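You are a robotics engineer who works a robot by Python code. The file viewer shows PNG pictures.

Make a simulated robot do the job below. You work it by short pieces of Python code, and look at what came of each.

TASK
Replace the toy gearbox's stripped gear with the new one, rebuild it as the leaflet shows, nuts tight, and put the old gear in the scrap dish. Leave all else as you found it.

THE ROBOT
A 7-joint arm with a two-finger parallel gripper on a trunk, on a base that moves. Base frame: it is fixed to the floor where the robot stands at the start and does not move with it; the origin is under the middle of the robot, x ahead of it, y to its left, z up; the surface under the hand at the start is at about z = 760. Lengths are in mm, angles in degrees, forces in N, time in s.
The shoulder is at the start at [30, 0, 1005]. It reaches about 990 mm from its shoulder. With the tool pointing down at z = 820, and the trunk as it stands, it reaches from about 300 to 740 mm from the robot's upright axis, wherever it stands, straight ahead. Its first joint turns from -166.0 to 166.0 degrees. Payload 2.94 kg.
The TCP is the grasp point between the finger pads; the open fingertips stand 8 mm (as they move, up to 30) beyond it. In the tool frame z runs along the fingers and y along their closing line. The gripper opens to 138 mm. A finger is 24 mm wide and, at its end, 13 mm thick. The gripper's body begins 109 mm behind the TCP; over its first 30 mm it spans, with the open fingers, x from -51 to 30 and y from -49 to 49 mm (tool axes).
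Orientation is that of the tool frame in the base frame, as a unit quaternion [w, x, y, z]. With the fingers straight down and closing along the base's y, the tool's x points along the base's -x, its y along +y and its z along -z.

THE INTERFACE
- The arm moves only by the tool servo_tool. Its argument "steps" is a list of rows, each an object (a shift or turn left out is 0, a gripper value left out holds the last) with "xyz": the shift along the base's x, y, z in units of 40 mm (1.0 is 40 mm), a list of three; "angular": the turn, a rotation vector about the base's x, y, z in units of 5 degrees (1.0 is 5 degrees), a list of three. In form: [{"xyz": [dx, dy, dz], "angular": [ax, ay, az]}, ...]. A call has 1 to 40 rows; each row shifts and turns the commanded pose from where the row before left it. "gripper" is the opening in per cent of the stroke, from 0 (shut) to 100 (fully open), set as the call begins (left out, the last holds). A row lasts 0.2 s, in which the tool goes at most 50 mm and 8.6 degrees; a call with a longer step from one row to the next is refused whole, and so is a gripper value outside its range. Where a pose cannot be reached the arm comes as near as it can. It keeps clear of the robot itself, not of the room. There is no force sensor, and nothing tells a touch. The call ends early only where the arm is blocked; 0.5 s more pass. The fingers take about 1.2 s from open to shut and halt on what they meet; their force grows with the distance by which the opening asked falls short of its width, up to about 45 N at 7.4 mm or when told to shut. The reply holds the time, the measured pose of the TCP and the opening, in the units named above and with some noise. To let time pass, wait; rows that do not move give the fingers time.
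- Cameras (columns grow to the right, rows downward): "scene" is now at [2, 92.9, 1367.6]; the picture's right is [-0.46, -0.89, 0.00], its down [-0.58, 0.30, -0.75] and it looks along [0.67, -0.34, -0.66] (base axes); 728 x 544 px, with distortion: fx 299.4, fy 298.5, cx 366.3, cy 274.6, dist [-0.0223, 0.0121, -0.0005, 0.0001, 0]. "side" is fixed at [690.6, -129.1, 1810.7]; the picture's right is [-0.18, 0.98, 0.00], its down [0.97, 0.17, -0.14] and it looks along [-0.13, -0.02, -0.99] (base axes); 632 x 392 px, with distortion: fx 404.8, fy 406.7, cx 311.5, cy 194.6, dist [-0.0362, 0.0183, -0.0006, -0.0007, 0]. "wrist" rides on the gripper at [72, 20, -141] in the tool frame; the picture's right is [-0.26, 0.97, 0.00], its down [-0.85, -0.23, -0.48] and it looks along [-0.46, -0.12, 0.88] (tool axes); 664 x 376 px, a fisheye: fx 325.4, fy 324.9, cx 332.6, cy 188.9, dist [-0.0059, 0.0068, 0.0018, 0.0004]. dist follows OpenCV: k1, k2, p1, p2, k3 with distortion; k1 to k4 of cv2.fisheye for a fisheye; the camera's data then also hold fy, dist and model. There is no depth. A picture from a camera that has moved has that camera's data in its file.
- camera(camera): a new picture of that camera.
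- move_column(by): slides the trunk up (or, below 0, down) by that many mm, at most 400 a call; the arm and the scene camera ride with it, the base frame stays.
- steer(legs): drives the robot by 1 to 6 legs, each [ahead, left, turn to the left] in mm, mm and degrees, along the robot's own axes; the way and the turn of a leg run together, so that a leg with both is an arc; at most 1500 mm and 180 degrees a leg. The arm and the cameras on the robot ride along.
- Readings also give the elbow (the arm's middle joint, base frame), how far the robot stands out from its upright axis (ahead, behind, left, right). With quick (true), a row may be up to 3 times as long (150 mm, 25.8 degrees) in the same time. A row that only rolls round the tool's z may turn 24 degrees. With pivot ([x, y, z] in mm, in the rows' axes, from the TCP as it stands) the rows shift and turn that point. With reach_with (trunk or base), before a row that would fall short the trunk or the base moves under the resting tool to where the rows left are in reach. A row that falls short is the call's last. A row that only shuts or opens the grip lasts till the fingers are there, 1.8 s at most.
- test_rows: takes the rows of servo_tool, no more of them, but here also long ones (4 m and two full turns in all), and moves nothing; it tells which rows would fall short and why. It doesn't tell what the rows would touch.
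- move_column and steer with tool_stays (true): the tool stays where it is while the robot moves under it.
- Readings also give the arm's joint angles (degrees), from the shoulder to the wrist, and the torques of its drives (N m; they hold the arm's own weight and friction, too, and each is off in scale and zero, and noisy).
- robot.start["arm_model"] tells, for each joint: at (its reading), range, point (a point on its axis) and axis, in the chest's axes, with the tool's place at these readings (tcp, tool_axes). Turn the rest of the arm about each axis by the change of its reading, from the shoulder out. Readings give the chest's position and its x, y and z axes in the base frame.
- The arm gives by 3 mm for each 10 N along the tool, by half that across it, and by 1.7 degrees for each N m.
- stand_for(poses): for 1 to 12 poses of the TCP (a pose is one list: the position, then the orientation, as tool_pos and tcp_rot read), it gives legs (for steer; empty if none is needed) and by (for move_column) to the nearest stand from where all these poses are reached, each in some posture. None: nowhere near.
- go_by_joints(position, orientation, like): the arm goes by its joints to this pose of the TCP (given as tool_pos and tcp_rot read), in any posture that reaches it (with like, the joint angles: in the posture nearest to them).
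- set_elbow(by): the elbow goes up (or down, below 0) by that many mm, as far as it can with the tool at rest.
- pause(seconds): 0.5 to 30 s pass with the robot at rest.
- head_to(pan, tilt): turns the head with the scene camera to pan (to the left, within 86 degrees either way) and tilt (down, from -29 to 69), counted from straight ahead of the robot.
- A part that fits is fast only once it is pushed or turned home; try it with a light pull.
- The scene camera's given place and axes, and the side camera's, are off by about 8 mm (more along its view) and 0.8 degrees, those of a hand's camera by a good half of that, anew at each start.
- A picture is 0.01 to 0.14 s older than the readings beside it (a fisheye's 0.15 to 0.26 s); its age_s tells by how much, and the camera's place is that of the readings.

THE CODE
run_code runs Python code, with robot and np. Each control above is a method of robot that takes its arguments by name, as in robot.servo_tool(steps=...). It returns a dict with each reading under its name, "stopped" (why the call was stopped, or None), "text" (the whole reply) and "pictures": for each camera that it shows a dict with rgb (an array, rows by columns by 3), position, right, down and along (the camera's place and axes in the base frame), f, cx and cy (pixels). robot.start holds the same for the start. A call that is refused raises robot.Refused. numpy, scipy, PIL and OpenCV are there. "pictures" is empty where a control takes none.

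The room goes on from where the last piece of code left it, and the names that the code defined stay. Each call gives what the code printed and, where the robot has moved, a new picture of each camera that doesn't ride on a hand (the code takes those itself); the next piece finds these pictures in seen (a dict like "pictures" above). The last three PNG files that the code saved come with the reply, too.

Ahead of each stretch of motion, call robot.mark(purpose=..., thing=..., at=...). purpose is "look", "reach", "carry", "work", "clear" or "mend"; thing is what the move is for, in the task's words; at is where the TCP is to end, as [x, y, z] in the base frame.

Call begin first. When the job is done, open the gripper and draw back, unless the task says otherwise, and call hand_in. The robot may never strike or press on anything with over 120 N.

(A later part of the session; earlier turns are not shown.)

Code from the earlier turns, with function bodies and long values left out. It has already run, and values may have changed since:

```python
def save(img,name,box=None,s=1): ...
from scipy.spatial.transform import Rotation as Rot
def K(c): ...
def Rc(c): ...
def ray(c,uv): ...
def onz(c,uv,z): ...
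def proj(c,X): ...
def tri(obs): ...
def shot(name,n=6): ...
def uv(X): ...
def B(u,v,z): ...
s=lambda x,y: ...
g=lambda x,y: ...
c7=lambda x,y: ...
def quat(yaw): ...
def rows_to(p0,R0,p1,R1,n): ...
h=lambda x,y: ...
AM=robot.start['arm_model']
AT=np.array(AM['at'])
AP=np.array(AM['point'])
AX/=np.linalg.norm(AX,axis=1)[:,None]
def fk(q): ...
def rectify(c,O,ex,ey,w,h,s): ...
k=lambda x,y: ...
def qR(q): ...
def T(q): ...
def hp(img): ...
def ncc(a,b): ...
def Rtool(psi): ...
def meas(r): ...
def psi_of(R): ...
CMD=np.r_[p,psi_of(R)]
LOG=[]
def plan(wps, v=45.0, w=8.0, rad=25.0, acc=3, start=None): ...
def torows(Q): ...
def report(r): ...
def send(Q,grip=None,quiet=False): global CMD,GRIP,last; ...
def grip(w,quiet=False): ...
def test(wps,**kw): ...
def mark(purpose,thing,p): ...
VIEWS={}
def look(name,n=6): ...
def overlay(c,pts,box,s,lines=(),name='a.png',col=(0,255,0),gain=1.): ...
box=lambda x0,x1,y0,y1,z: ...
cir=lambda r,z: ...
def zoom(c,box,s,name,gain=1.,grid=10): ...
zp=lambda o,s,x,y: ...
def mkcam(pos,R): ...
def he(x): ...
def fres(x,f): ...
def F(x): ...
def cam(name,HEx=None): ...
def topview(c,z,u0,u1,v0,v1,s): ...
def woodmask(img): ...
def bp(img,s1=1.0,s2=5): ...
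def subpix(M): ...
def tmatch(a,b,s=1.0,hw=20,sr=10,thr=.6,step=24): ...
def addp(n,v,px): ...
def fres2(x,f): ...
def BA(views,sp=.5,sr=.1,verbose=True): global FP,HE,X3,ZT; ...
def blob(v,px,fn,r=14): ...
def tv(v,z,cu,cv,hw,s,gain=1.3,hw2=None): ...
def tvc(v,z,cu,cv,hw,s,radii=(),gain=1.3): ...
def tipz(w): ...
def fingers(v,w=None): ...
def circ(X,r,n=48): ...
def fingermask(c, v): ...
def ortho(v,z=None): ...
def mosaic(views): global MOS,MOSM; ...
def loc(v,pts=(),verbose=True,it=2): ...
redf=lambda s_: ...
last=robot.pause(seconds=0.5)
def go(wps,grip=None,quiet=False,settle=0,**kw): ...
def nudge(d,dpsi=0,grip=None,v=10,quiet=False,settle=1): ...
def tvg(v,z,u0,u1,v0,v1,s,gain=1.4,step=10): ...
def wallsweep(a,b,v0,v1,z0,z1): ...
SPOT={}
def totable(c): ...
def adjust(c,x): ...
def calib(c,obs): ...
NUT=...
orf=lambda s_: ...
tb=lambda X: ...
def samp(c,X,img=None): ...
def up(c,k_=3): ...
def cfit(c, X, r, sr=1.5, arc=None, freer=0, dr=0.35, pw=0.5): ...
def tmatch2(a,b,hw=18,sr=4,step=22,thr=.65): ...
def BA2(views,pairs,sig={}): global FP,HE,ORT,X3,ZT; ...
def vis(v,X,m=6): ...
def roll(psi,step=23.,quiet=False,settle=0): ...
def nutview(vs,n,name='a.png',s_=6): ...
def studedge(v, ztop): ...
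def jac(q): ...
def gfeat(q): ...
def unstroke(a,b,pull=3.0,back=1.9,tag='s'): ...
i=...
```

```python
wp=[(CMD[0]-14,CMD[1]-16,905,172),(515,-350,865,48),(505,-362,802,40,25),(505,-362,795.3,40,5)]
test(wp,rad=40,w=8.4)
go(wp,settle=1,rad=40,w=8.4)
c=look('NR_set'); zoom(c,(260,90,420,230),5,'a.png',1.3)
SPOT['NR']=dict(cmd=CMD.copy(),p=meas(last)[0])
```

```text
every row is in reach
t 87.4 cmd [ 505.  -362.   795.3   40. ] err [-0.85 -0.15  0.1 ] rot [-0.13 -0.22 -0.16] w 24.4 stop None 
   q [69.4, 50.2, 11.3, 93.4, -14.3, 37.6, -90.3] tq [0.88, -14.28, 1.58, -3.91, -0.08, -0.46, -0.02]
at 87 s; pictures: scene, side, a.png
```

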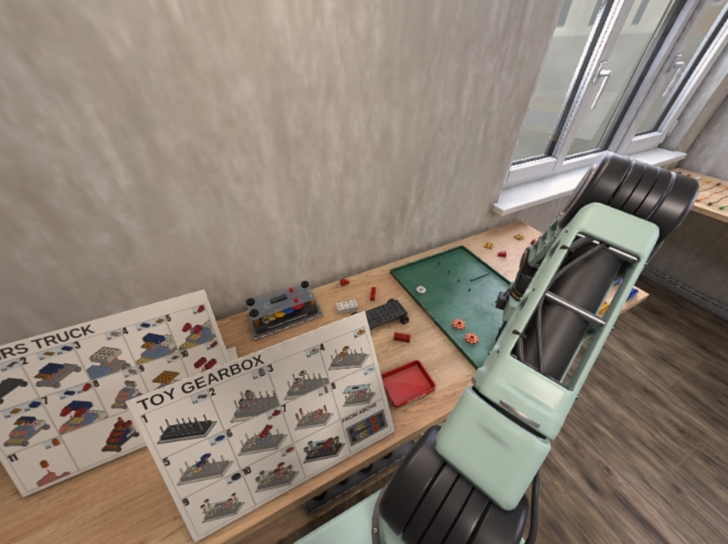

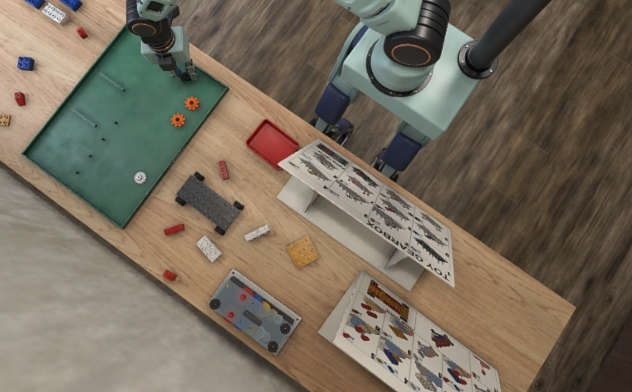

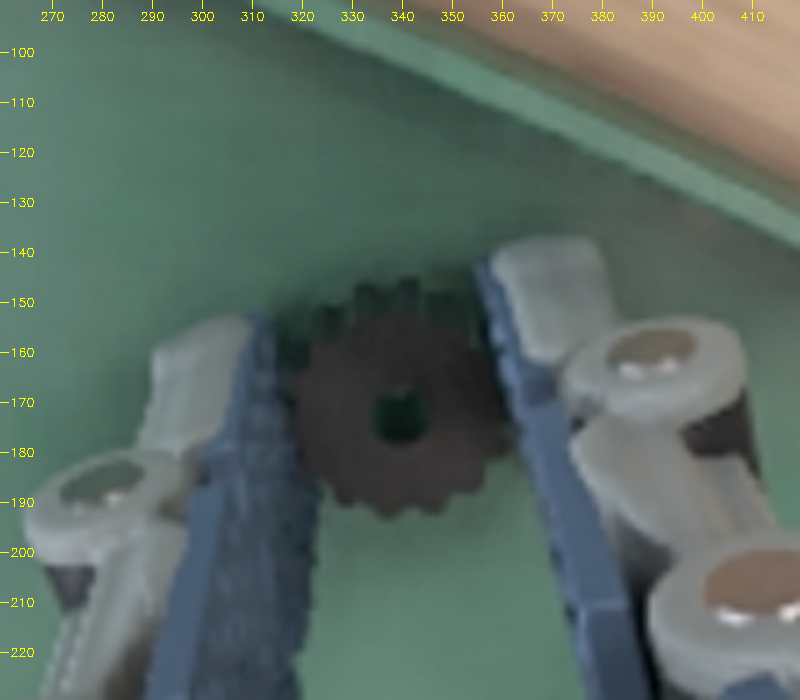

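```python
OFF=np.array([0.3,-1.9,0.2])   # true minus commanded near the gearbox
def to_nut(n,psi,thing):
    X=NUT[n]; t=np.r_[X[:2],865.2]-OFF
    mark('reach',thing,(X[0],X[1],865))
    p0=CMD.copy()
    wp=[(p0[0],p0[1],865,p0[3]+np.sign(psi-p0[3])*min(8,abs(psi-p0[3])))]
    if X[1]>150: wp.append((790,-20,915,p0[3]+(psi-p0[3])*.8))
    wp+=[(t[0]-4,t[1]-4,905,psi),(t[0],t[1],882,psi,25),(*t,psi,10)]
    go(wp,settle=1,rad=40,w=8.4)
    look(n+'_0'); return loc(n+'_0')
mark('clear','near right nut',(505,-362,830))
nudge([0,0,.8],grip=33,settle=1,quiet=True)
tip=to_nut('FR',-108,'far right nut')
overlay(cam('FR_0'),[],(280,110,400,220),7,fingers('FR_0')+[circ(NUT['FR'],12),circ(NUT['FR'],3)],'a.png',gain=1.6)
print(cfit('FR_0',NUT['FR'],3.0,sr=.9))
save(VIEWS['FR_0'],'b.png',None,2)
```

```text
t 93.4 cmd [ 918.9   73.5  865.  -108. ] err [-1.36 -0.76 -1.5 ] rot [0.   0.   0.17] w 32.9 stop None 
   q [-4.9, 65.9, -19.8, 48.5, 19.4, 68.1, 97.3] tq [0.42, -19.7, -1.49, -5.81, -0.05, 0.03, 0.0]
FR_0 n 80 rms 0.61 corr [ 0.06 -0.25  0.49 -0.06 -0.06 -0.16] sd [0.1  0.18 0.2 ] 
    TCP [917.59  72.5  863.99] tip [917.63  72.46 833.99] rot [-0.06 -0.06  0.01] true-cmd [-1.31 -1.   -1.01]
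(array([919.08,  72.08, 846.1 ]), 3.0)
at 93 s; pictures: scene, side, a.png, b.png
```

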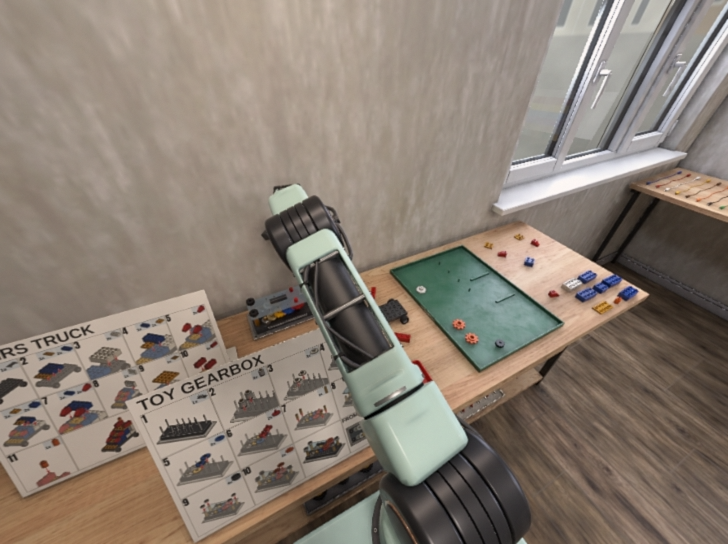

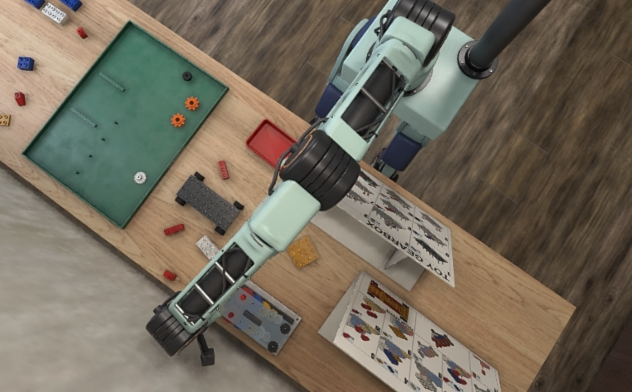

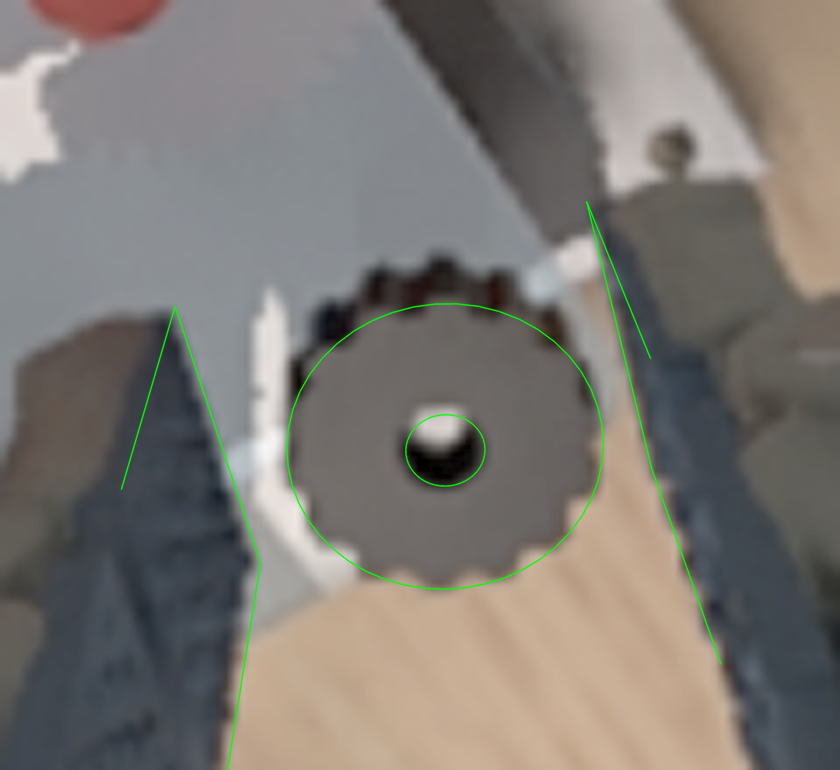

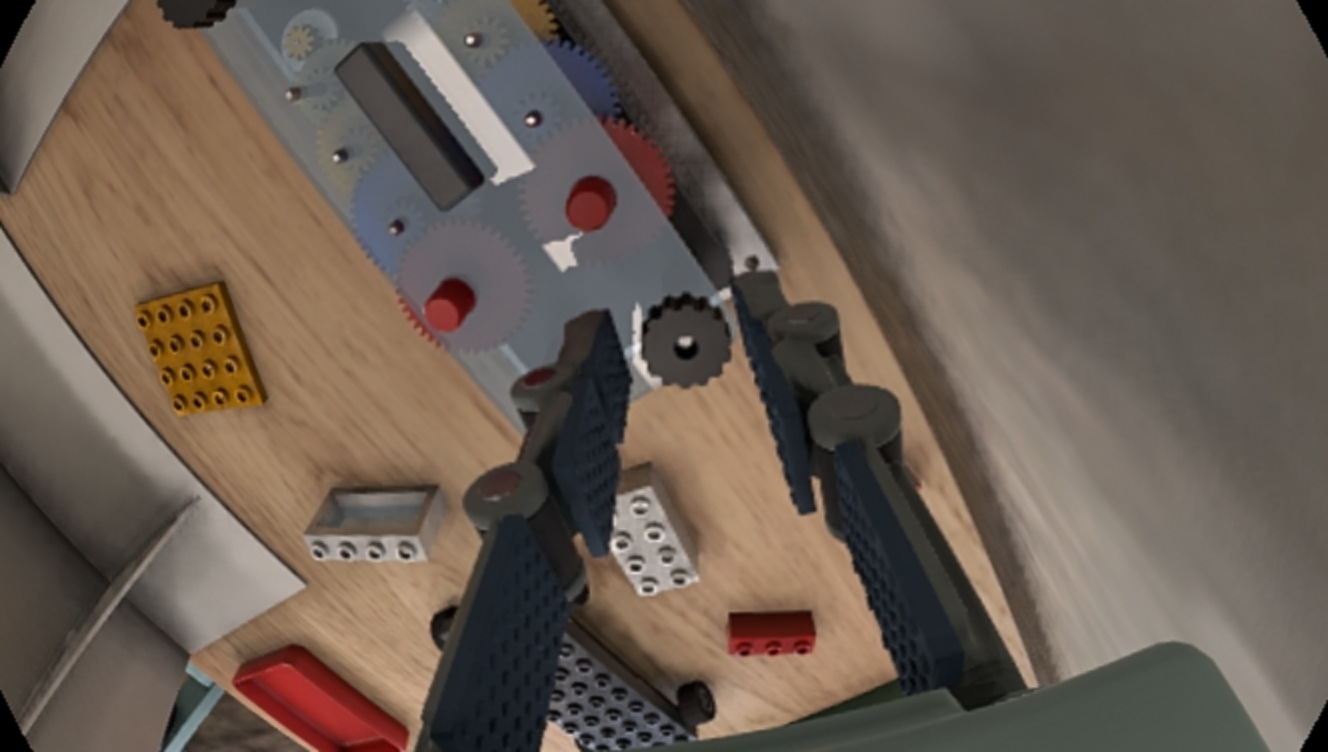

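```python
def unscrew(n,a,b,thing,d0,total_min=1380,maxturn=2100):
    mark('work',thing,(NUT[n][0],NUT[n][1],870))
    nudge(d0,grip=0,settle=0,quiet=True); grip(0,quiet=True) if last['gripper_width']>25.2 else None
    look(n+'_1');loc(n+'_1')
    z0=CMD[2]; tot=0; freeb=None; i=0
    while tot<maxturn:
        if i>0:
            nudge([0,0,z0+tot/360.-CMD[2]+.3],grip=32,quiet=True,settle=1); freeb=last['joint torques'][1]
            roll(a,quiet=True); grip(0,quiet=True)
        pull=tot+(b-a)>=total_min
        if pull: nudge([0,0,1.9+(b-a)/360.],settle=0,quiet=True)
        roll(b,quiet=True,settle=1 if pull else 0); tot+=b-a; i+=1
        tq=last['joint torques']; print(i,tot,'w',last['gripper_width'],'free',freeb,'tq',tq,'q7',last['joint angles'][6])
        if pull:
            look(n+'_e');loc(n+'_e')
            if tq[1]-freeb>-1.0: return True
    return False
print(unscrew('FR',-108,135,'far right nut',[1.3,-.4,1.0]))
nutview(['FR_1','FR_e'],'FR')
```

```text
FR_1 n 79 rms 0.66 corr [-0.33 -1.25  0.57  0.   -0.06 -0.12] sd [0.1  0.17 0.2 ] 
    TCP [918.79  71.9  864.57] tip [918.86  71.86 834.57] rot [-0.07 -0.15  0.06] true-cmd [-1.41 -1.2  -1.43]
1 243 w 24.2 free None tq [-1.78, -21.85, 4.54, -7.41, 0.51, -0.37, -0.03] q7 -129.0
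2 486 w 24.4 free -19.66 tq [-2.9, -17.06, 3.76, -5.05, 0.56, -0.02, -0.03] q7 -128.9
3 729 w 23.9 free -19.56 tq [-1.26, -19.55, 4.14, -5.42, 0.52, -0.1, 0.04] q7 -128.9
4 972 w 24.5 free -19.04 tq [-1.83, -19.62, 4.37, -5.62, 0.59, -0.23, 0.0] q7 -128.9
5 1215 w 24.2 free -18.9 tq [-1.55, -17.67, 4.04, -5.16, 0.49, 0.37, 0.04] q7 -129.0
6 1458 w 24.2 free -18.95 tq [-0.19, -18.08, 3.25, -5.37, 0.27, 0.06, 0.12] q7 -129.1
FR_e n 53 rms 1.00 corr [-1.19  1.09  1.57  0.05  0.26 -0.71] sd [0.05 0.14 0.15] 
    TCP [919.86  72.73 875.17] tip [919.89  72.66 845.17] rot [-0.13 -0.06 -0.51] true-cmd [-0.34 -0.37  2.92]
True
at 134 s; pictures: scene, side, a.png
```

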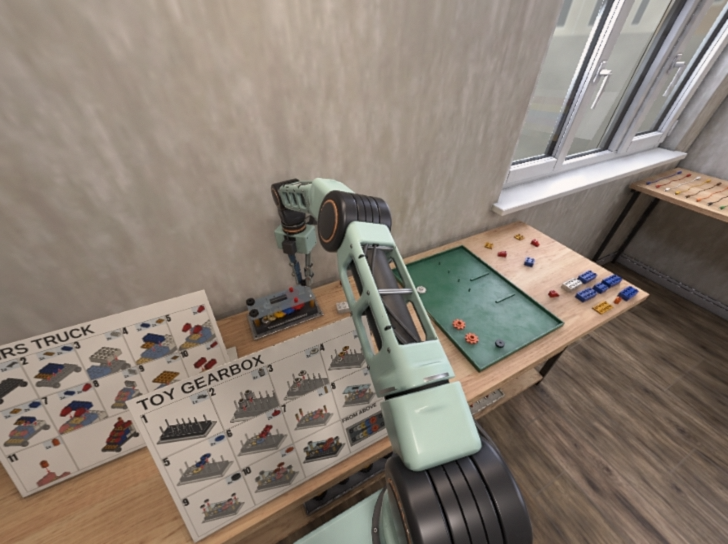

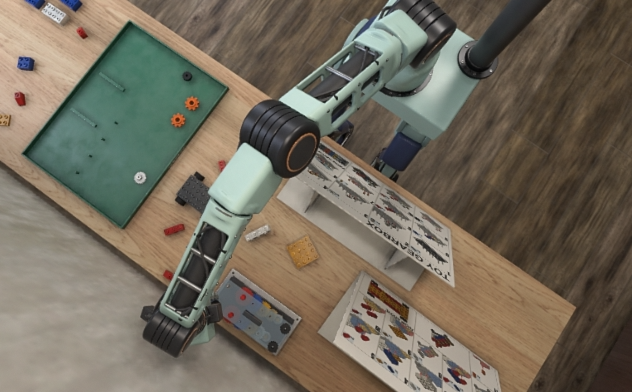

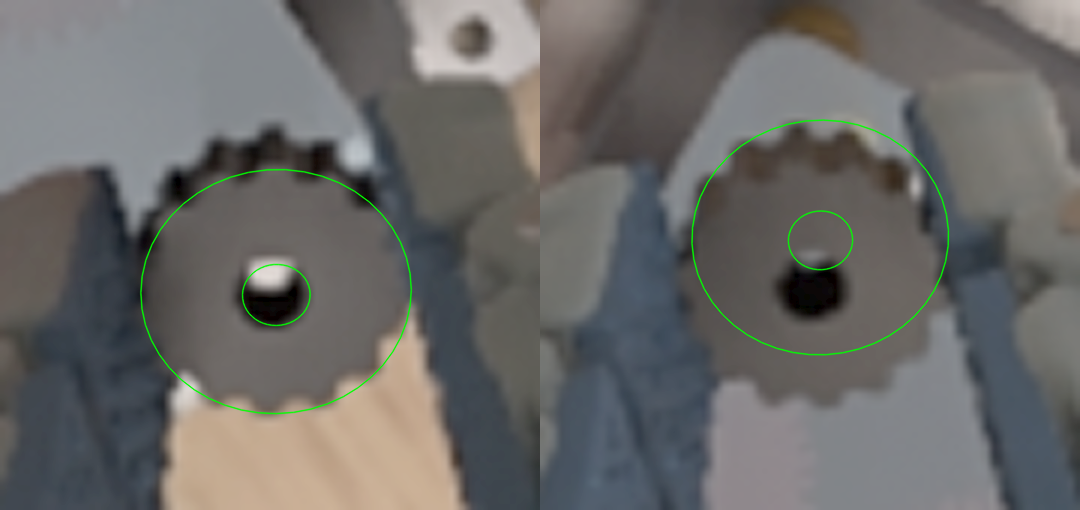

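```python
def park_nut(n,spot,psi,thing):
    mark('carry',thing,(*spot,795))
    p0=CMD.copy()
    wp=[(p0[0],p0[1],p0[2]+14,p0[3],12),(p0[0]-14,p0[1]-12,912,p0[3]+np.sign(psi-p0[3])*min(6,abs(psi-p0[3])))]
    if p0[1]>150: wp.append((790,-20,912,p0[3]+(psi-p0[3])*.45))
    wp+=[(spot[0]+10,spot[1]+12,865,psi+np.sign(p0[3]-psi)*min(6,abs(psi-p0[3]))),(*spot,802,psi,25),(*spot,795.3,psi,5)]
    go(wp,settle=1,rad=40,w=8.4)
    c=look(n+'_set'); SPOT[n]=dict(cmd=CMD.copy(),p=meas(last)[0]); return c
c=park_nut('FR',(555,-362),60,'far right nut'); zoom(c,(260,90,420,230),5,'a.png',1.3)
```

```text
t 138.7 cmd [ 555.  -362.   795.3   60. ] err [-2.2  -1.08  4.3 ] rot [-0.24  0.09  0.27] w 24.2 stop None 
   q [60.5, 52.6, 5.6, 86.4, -7.0, 41.2, -111.7] tq [0.19, -12.62, 0.75, -4.24, -0.17, -0.58, 0.12]
at 139 s; pictures: scene, side, a.png
```

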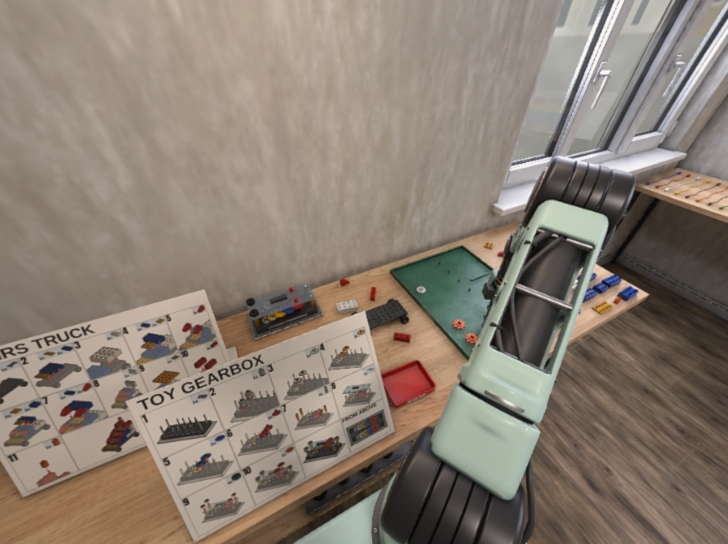

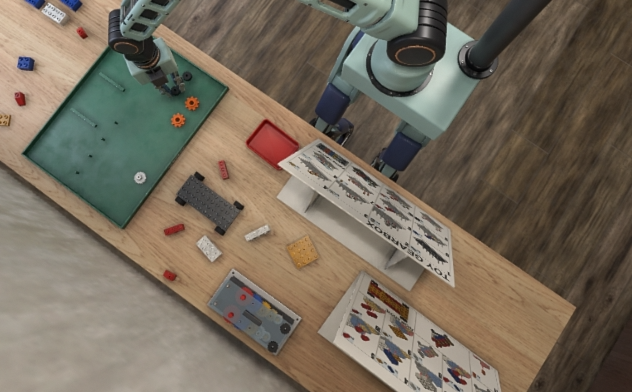

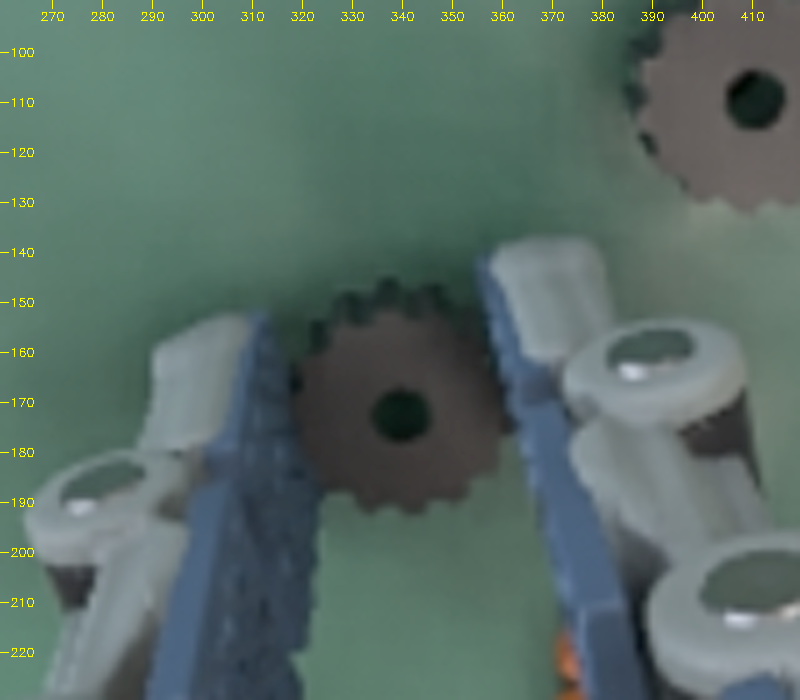

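```python
mark('clear','far right nut',(555,-362,830))
nudge([0,0,2],grip=33,settle=1,quiet=True)
OFF=np.array([-.3,-1.3,-0.2])
tip=to_nut('FL',-108,'far left nut')
overlay(cam('FL_0'),[],(280,110,400,220),7,fingers('FL_0')+[circ(NUT['FL'],12),circ(NUT['FL'],3)],'a.png',gain=1.6)
X=cfit('FL_0',NUT['FL'],3.0,sr=1.5)[0];print(X,X-tip)
save(VIEWS['FL_0'],'b.png',None,2)
```

```text
t 145.5 cmd [ 917.71  240.32  865.4  -108.  ] err [-2.01 -0.06  0.2 ] rot [0.08 0.09 0.43] w 32.9 stop None 
   q [-20.6, 69.5, -27.4, 43.0, 27.0, 71.9, 109.2] tq [-0.26, -19.96, -1.95, -5.56, 0.02, -0.08, 0.02]
FL_0 n 67 rms 0.61 corr [-0.06 -2.7   1.28 -0.08 -0.06 -0.05] sd [0.1  0.21 0.34] 
    TCP [915.64 237.57 866.88] tip [915.62 237.57 836.88] rot [-0.    0.02  0.38] true-cmd [-2.07 -2.75  1.48]
[917.63 238.72 846.1 ] [2.   1.15 9.22]
at 146 s; pictures: scene, side, a.png, b.png
```

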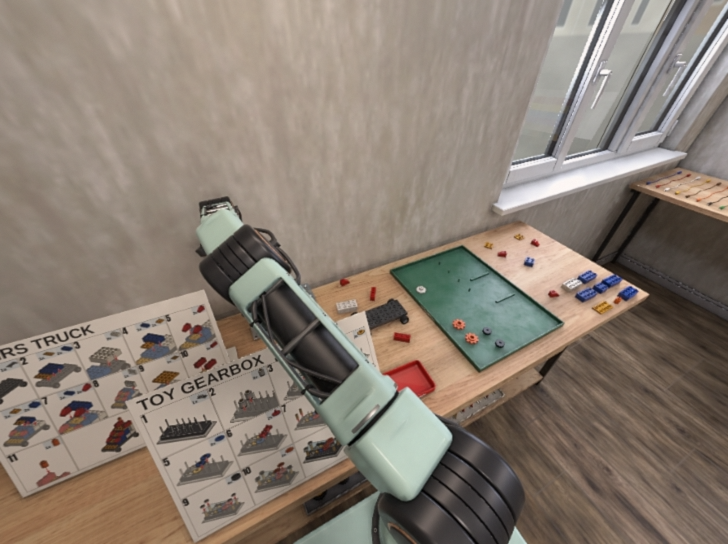

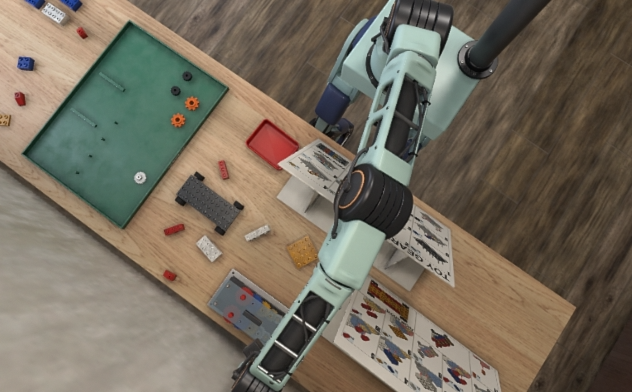

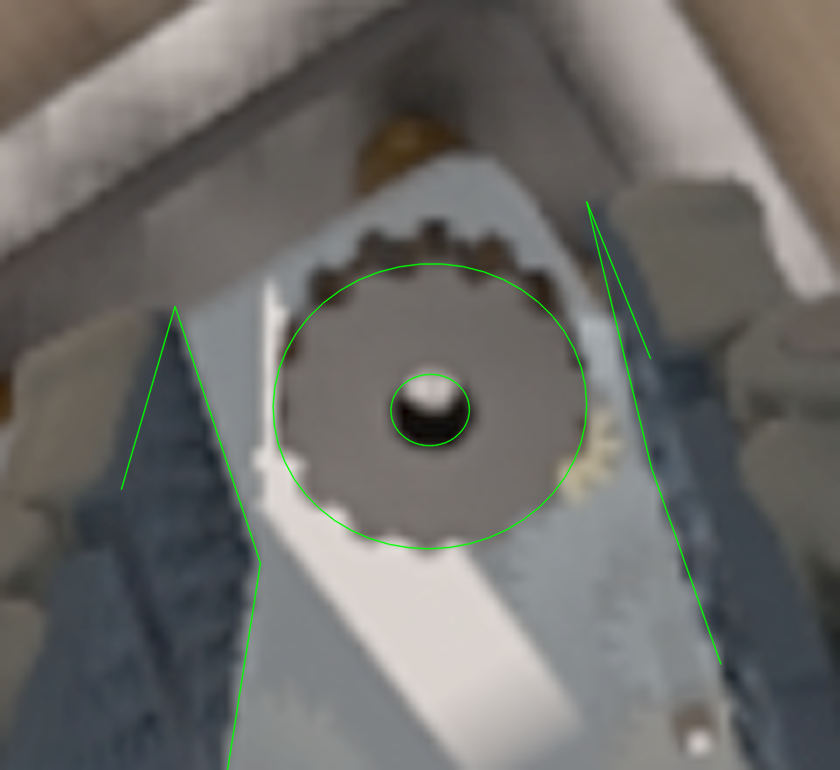

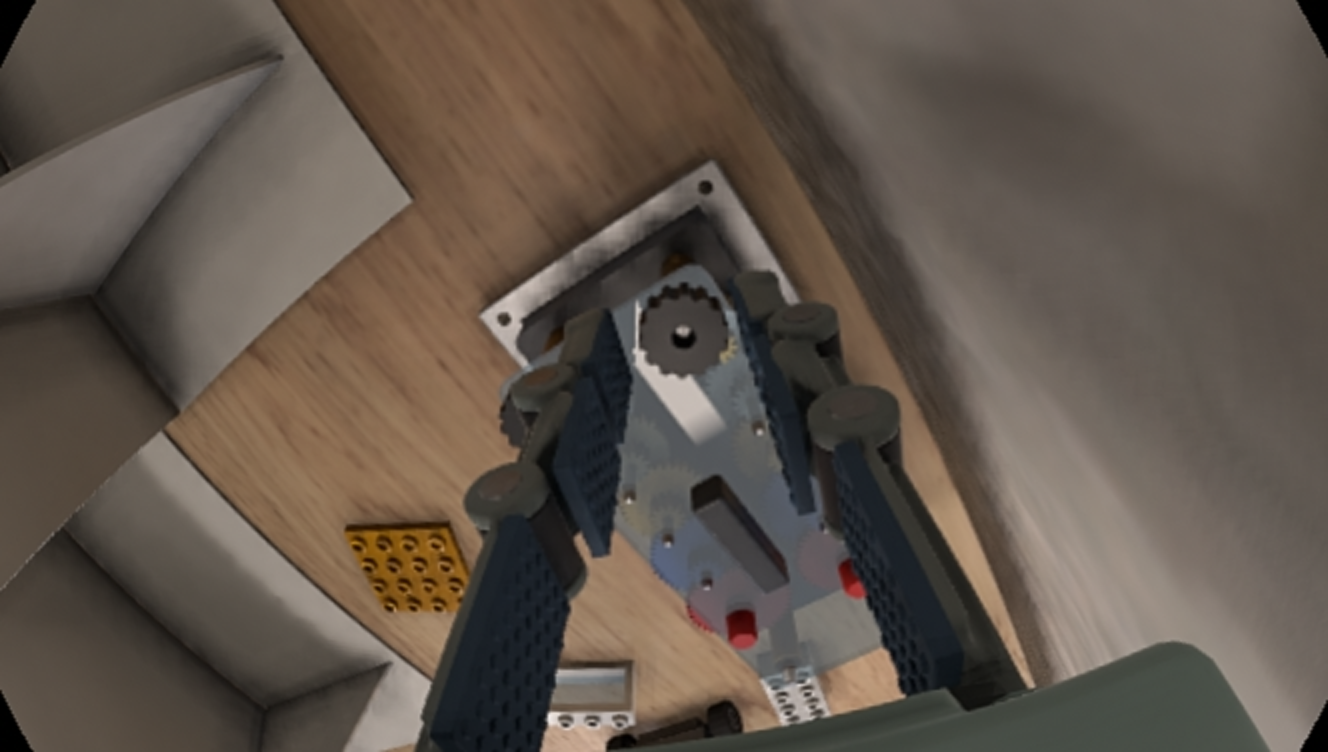

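```python
print(unscrew('FL',-108,135,'far left nut',[2.0,1.15,-1.6]))
nutview(['FL_1','FL_e'],'FL')
```

```text
FL_1 n 68 rms 0.57 corr [ 0.14 -1.51  0.08  0.13 -0.08  0.01] sd [0.1  0.2  0.33] 
    TCP [917.44 238.63 863.88] tip [917.41 238.61 833.88] rot [-0.04  0.07 -0.08] true-cmd [-2.26 -2.84  0.08]
1 243 w 24.4 free None tq [-0.48, -19.46, 2.29, -6.59, 0.22, -1.47, -0.02] q7 -120.1
2 486 w 24.4 free -20.15 tq [-0.8, -20.19, 2.42, -7.14, 0.12, -1.15, 0.02] q7 -120.4
3 729 w 24.5 free -19.51 tq [-2.38, -19.16, 2.87, -6.46, 0.44, -0.32, 0.05] q7 -120.6
4 972 w 24.2 free -19.51 tq [-2.18, -19.96, 3.4, -6.27, 0.73, -0.18, 0.02] q7 -120.5
5 1215 w 24.4 free -20.09 tq [-2.94, -19.21, 2.85, -5.47, 0.75, -0.07, 0.03] q7 -120.7
6 1458 w 24.4 free -19.49 tq [-0.18, -18.85, 1.88, -5.4, 0.05, -0.34, 0.05] q7 -120.7
FL_e n 3 rms 0.63 corr [ 0.21  0.44 -0.11  0.   -0.01 -0.04] sd [0.68 0.63 0.6 ] 
    TCP [920.3  241.01 872.09] tip [920.29 240.95 842.09] rot [-0.11  0.01  0.32] true-cmd [ 0.59 -0.46  2.04]
True
at 186 s; pictures: scene, side, a.png
```

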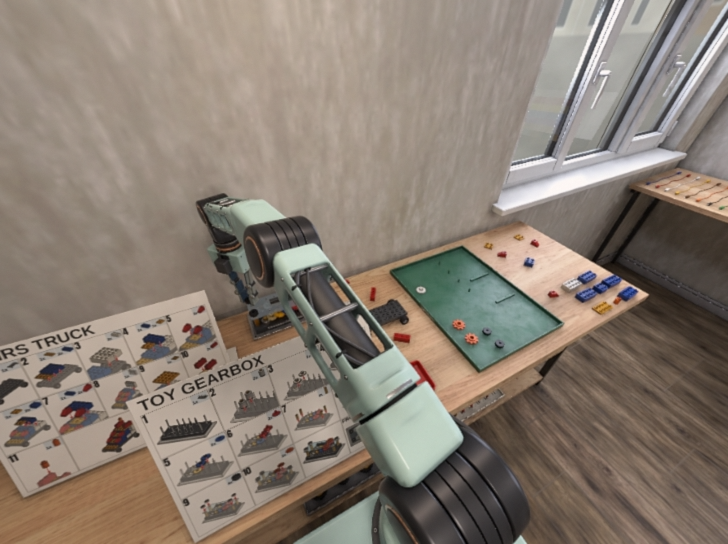

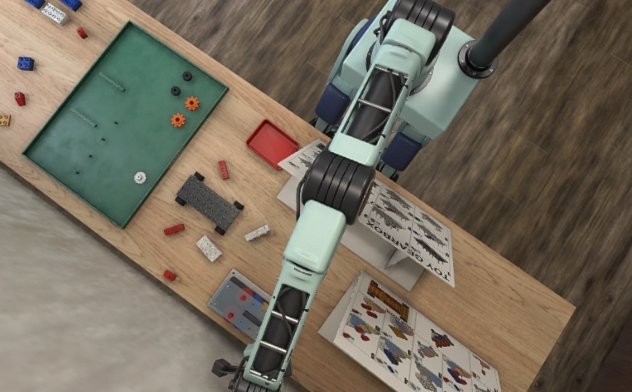

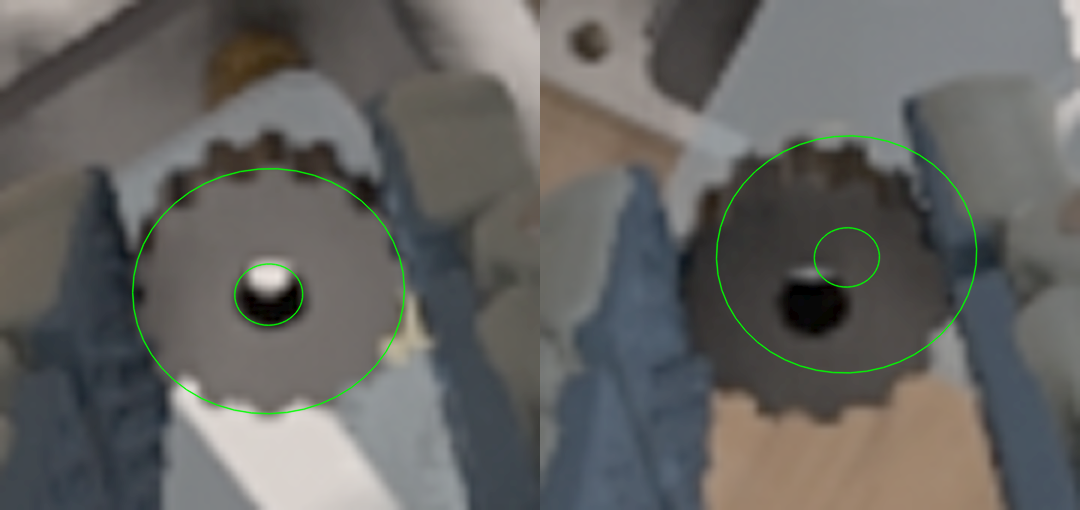

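```python
c=park_nut('FL',(605,-362),50,'far left nut'); zoom(c,(260,90,420,230),5,'a.png',1.3)
```

```text
t 190.5 cmd [ 605.  -362.   795.3   50. ] err [-0.82  0.15  0.9 ] rot [-0.59 -0.17  0.21] w 24.4 stop None 
   q [46.2, 56.5, -10.0, 79.1, 11.5, 45.0, -109.8] tq [-0.44, -16.26, -0.46, -4.94, 0.04, -0.2, 0.1]
at 191 s; pictures: scene, side, a.png
```

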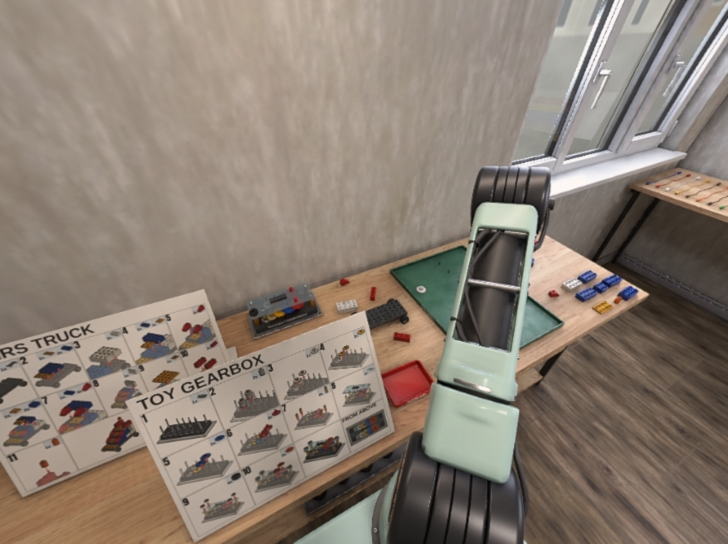

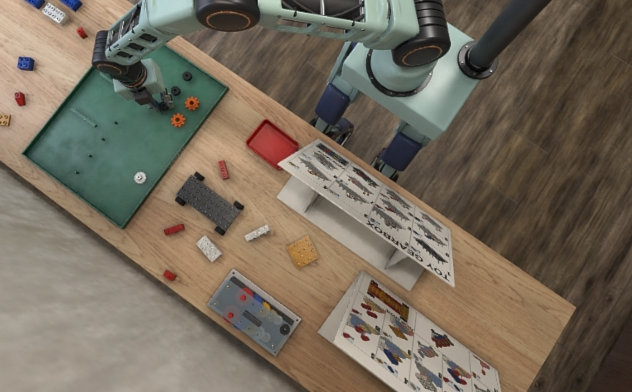

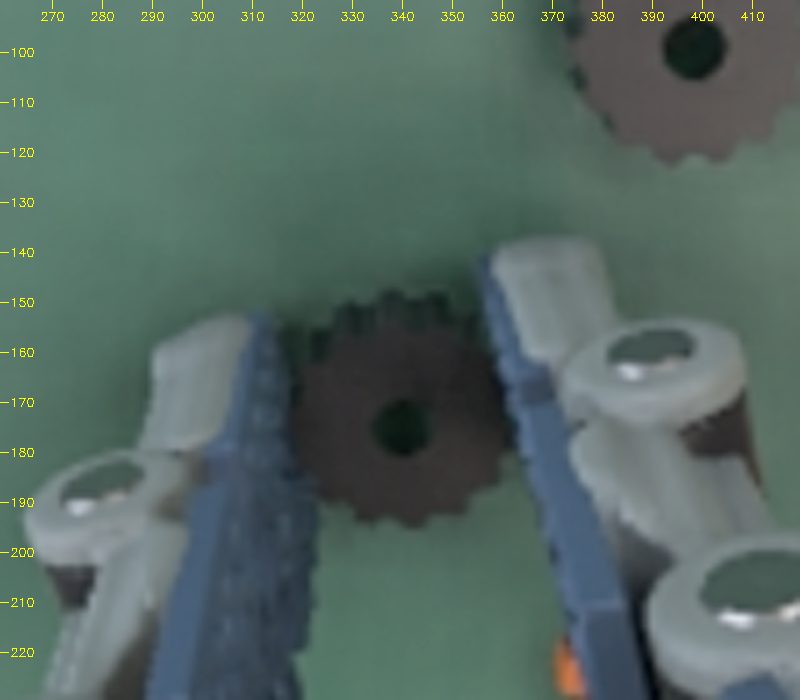

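```python
mark('clear','far left nut',(605,-362,830))
nudge([0,0,.5],grip=33,settle=1,quiet=True)
OFF=np.array([-.3,-1.8,0.3])
tip=to_nut('NL',-14,'near left nut')
overlay(cam('NL_0'),[],(280,110,400,220),7,fingers('NL_0')+[circ(NUT['NL'],12),circ(NUT['NL'],3)],'a.png',gain=1.6)
X=cfit('NL_0',NUT['NL'],3.0,sr=1.5)[0];print(X,X-tip)
save(VIEWS['NL_0'],'b.png',None,2)
Q=np.tile(CMD,(11,1));Q[:,3]+=np.arange(11)*21
print(robot.test_rows(steps=torows(Q))['text'])
```

```text
t 195.9 cmd [867.98 240.19 864.9  -14.  ] err [ 0.2  -0.22  0.3 ] rot [-0.1  -0.13  0.35] w 33.0 stop None 
   q [-24.0, 58.9, -23.4, 64.0, 22.7, 61.2, 14.0] tq [0.54, -18.4, -2.02, -5.57, -0.01, -0.02, 0.1]
NL_0 n 106 rms 0.53 corr [-0.54 -0.62  1.42 -0.05  0.05 -0.06] sd [0.06 0.05 0.15] 
    TCP [867.65 239.35 866.62] tip [867.69 239.26 836.62] rot [-0.16 -0.08  0.29] true-cmd [-0.33 -0.84  1.72]
[869.55 239.17 846.1 ] [ 1.86 -0.1   9.48]
every row is in reach
at 196 s; pictures: scene, side, a.png, b.png
```

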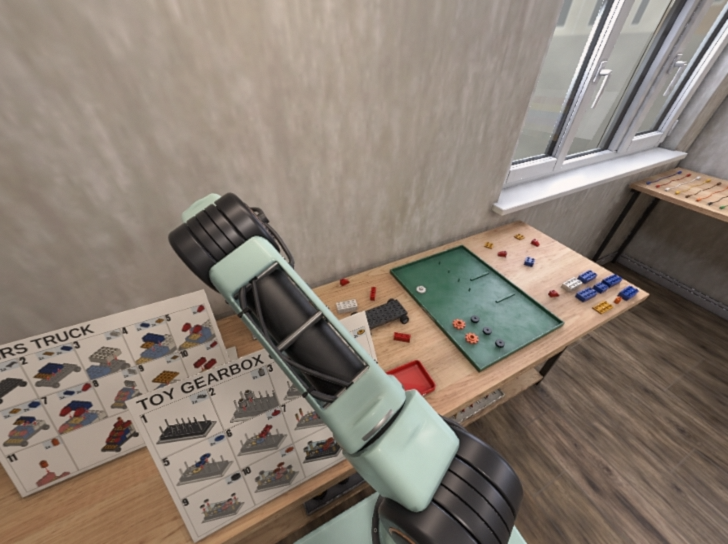

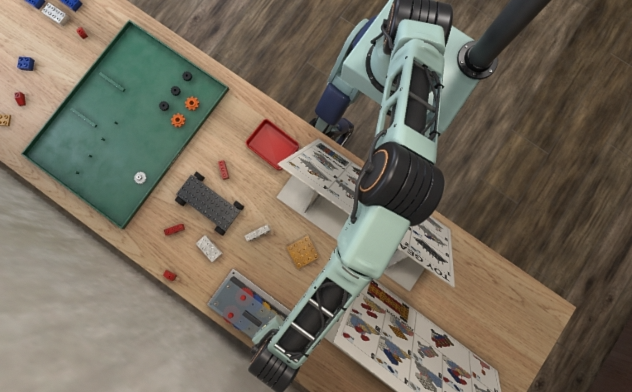

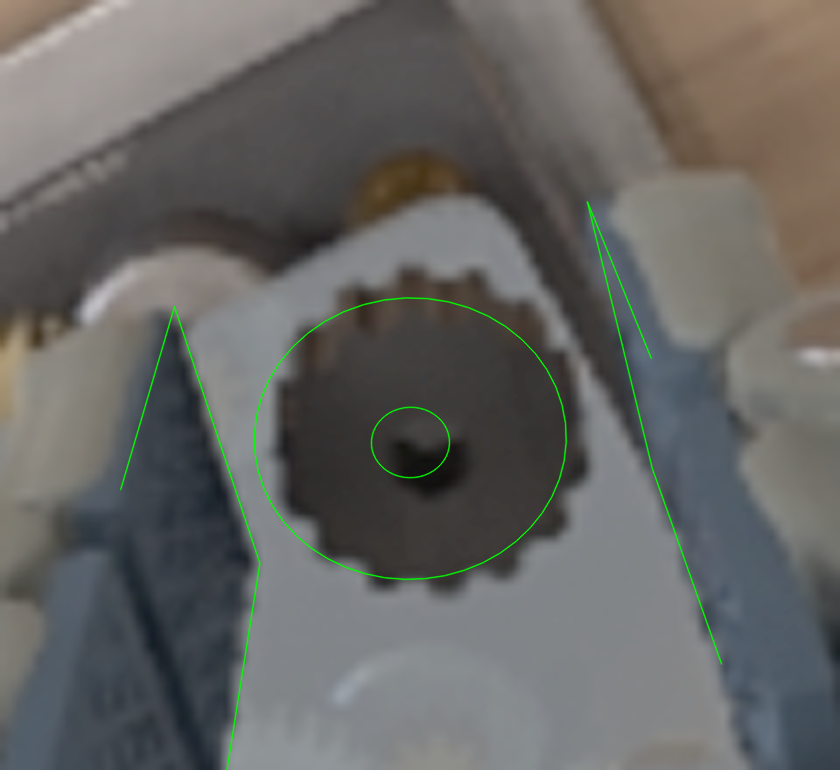

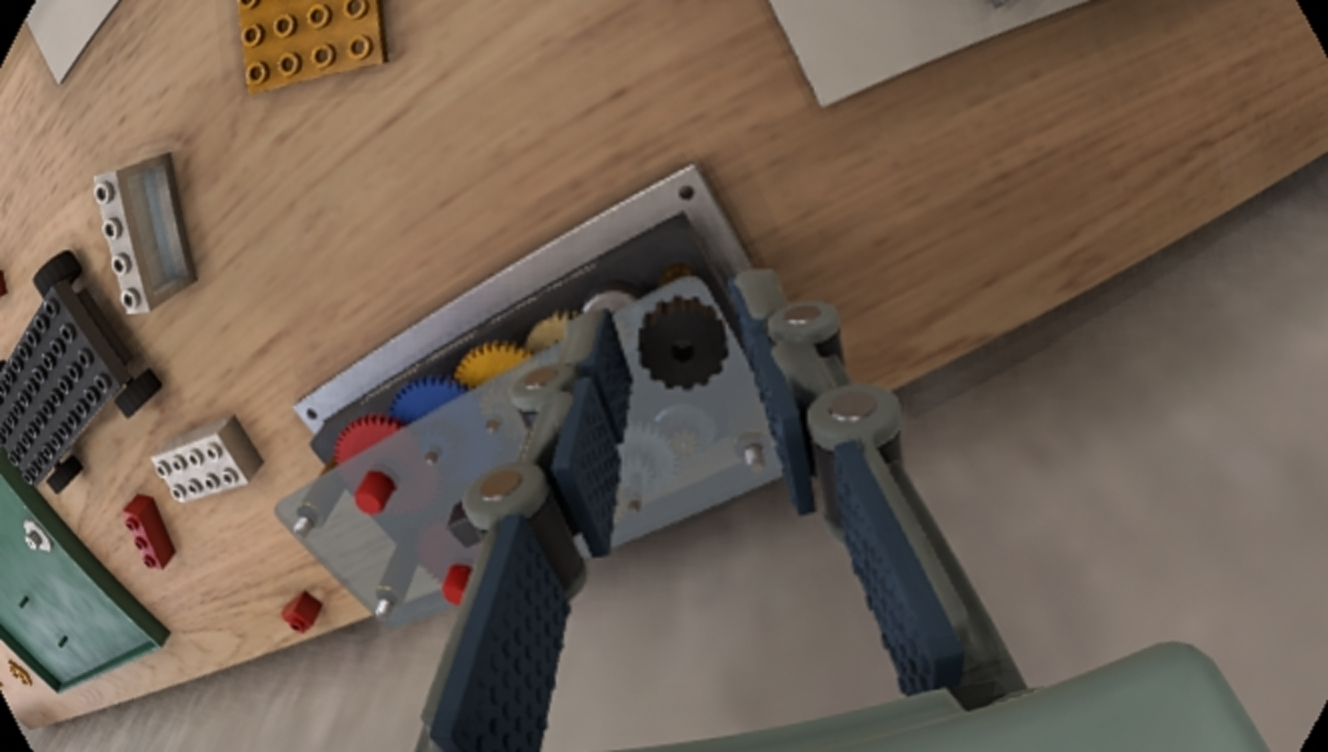

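```python
for v in ('t','w6','n1','FR_0','FL_0','FL_1','FL_e','NL_0'):
    for n,X in dict(scNR=[847.4,55.1,769.7],scNL=[845.3,253.9,769.7],scFR=[941.5,56,769.7],scFL=[939.4,255,769.7]).items():
        if vis(v,X,6):
            px,rr=blob(v,proj(cam(v),X),lambda s_:s_.sum(2)<(s_.sum(2).min()+np.median(s_.sum(2)))/2,5)
            print(v,n,onz(cam(v),px,769.7),round(rr,1))
save(np.vstack([tvg(v,769.7,825,905,35,275,5.5) for v in ('w6','NL_0')]),'a.png')
save(np.vstack([tvg(v,832.5,845,945,45,265,6) for v in ('wheelF_up','NL_0')]),'b.png')
```

```text
t scNR [847.22  55.08 769.7 ] 3.0
t scNL [845.26 253.82 769.7 ] 2.3
t scFR [944.75  60.77 769.7 ] 0.9
w6 scNR [847.5   55.07 769.7 ] 3.2
w6 scNL [845.34 253.78 769.7 ] 2.3
w6 scFR [940.61  51.31 769.7 ] 1.4
n1 scNR [852.37  52.56 769.7 ] 0.8
n1 scNL [845.01 258.8  769.7 ] 0.9
n1 scFR [941.61  55.86 769.7 ] 3.3
FL_0 scNR [843.06  51.12 769.7 ] 2.9
FL_0 scNL [845.31 254.11 769.7 ] 3.2
FL_0 scFL [939.74 254.85 769.7 ] 3.3
FL_1 scNL [845.22 254.16 769.7 ] 3.1
FL_1 scFL [939.57 254.8  769.7 ] 3.4
FL_e scFL [941.34 257.27 769.7 ] 2.8
NL_0 scNR [846.8   56.33 769.7 ] 2.2
NL_0 scNL [847.46 254.79 769.7 ] 3.3
at 196 s; pictures: a.png, b.png
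```

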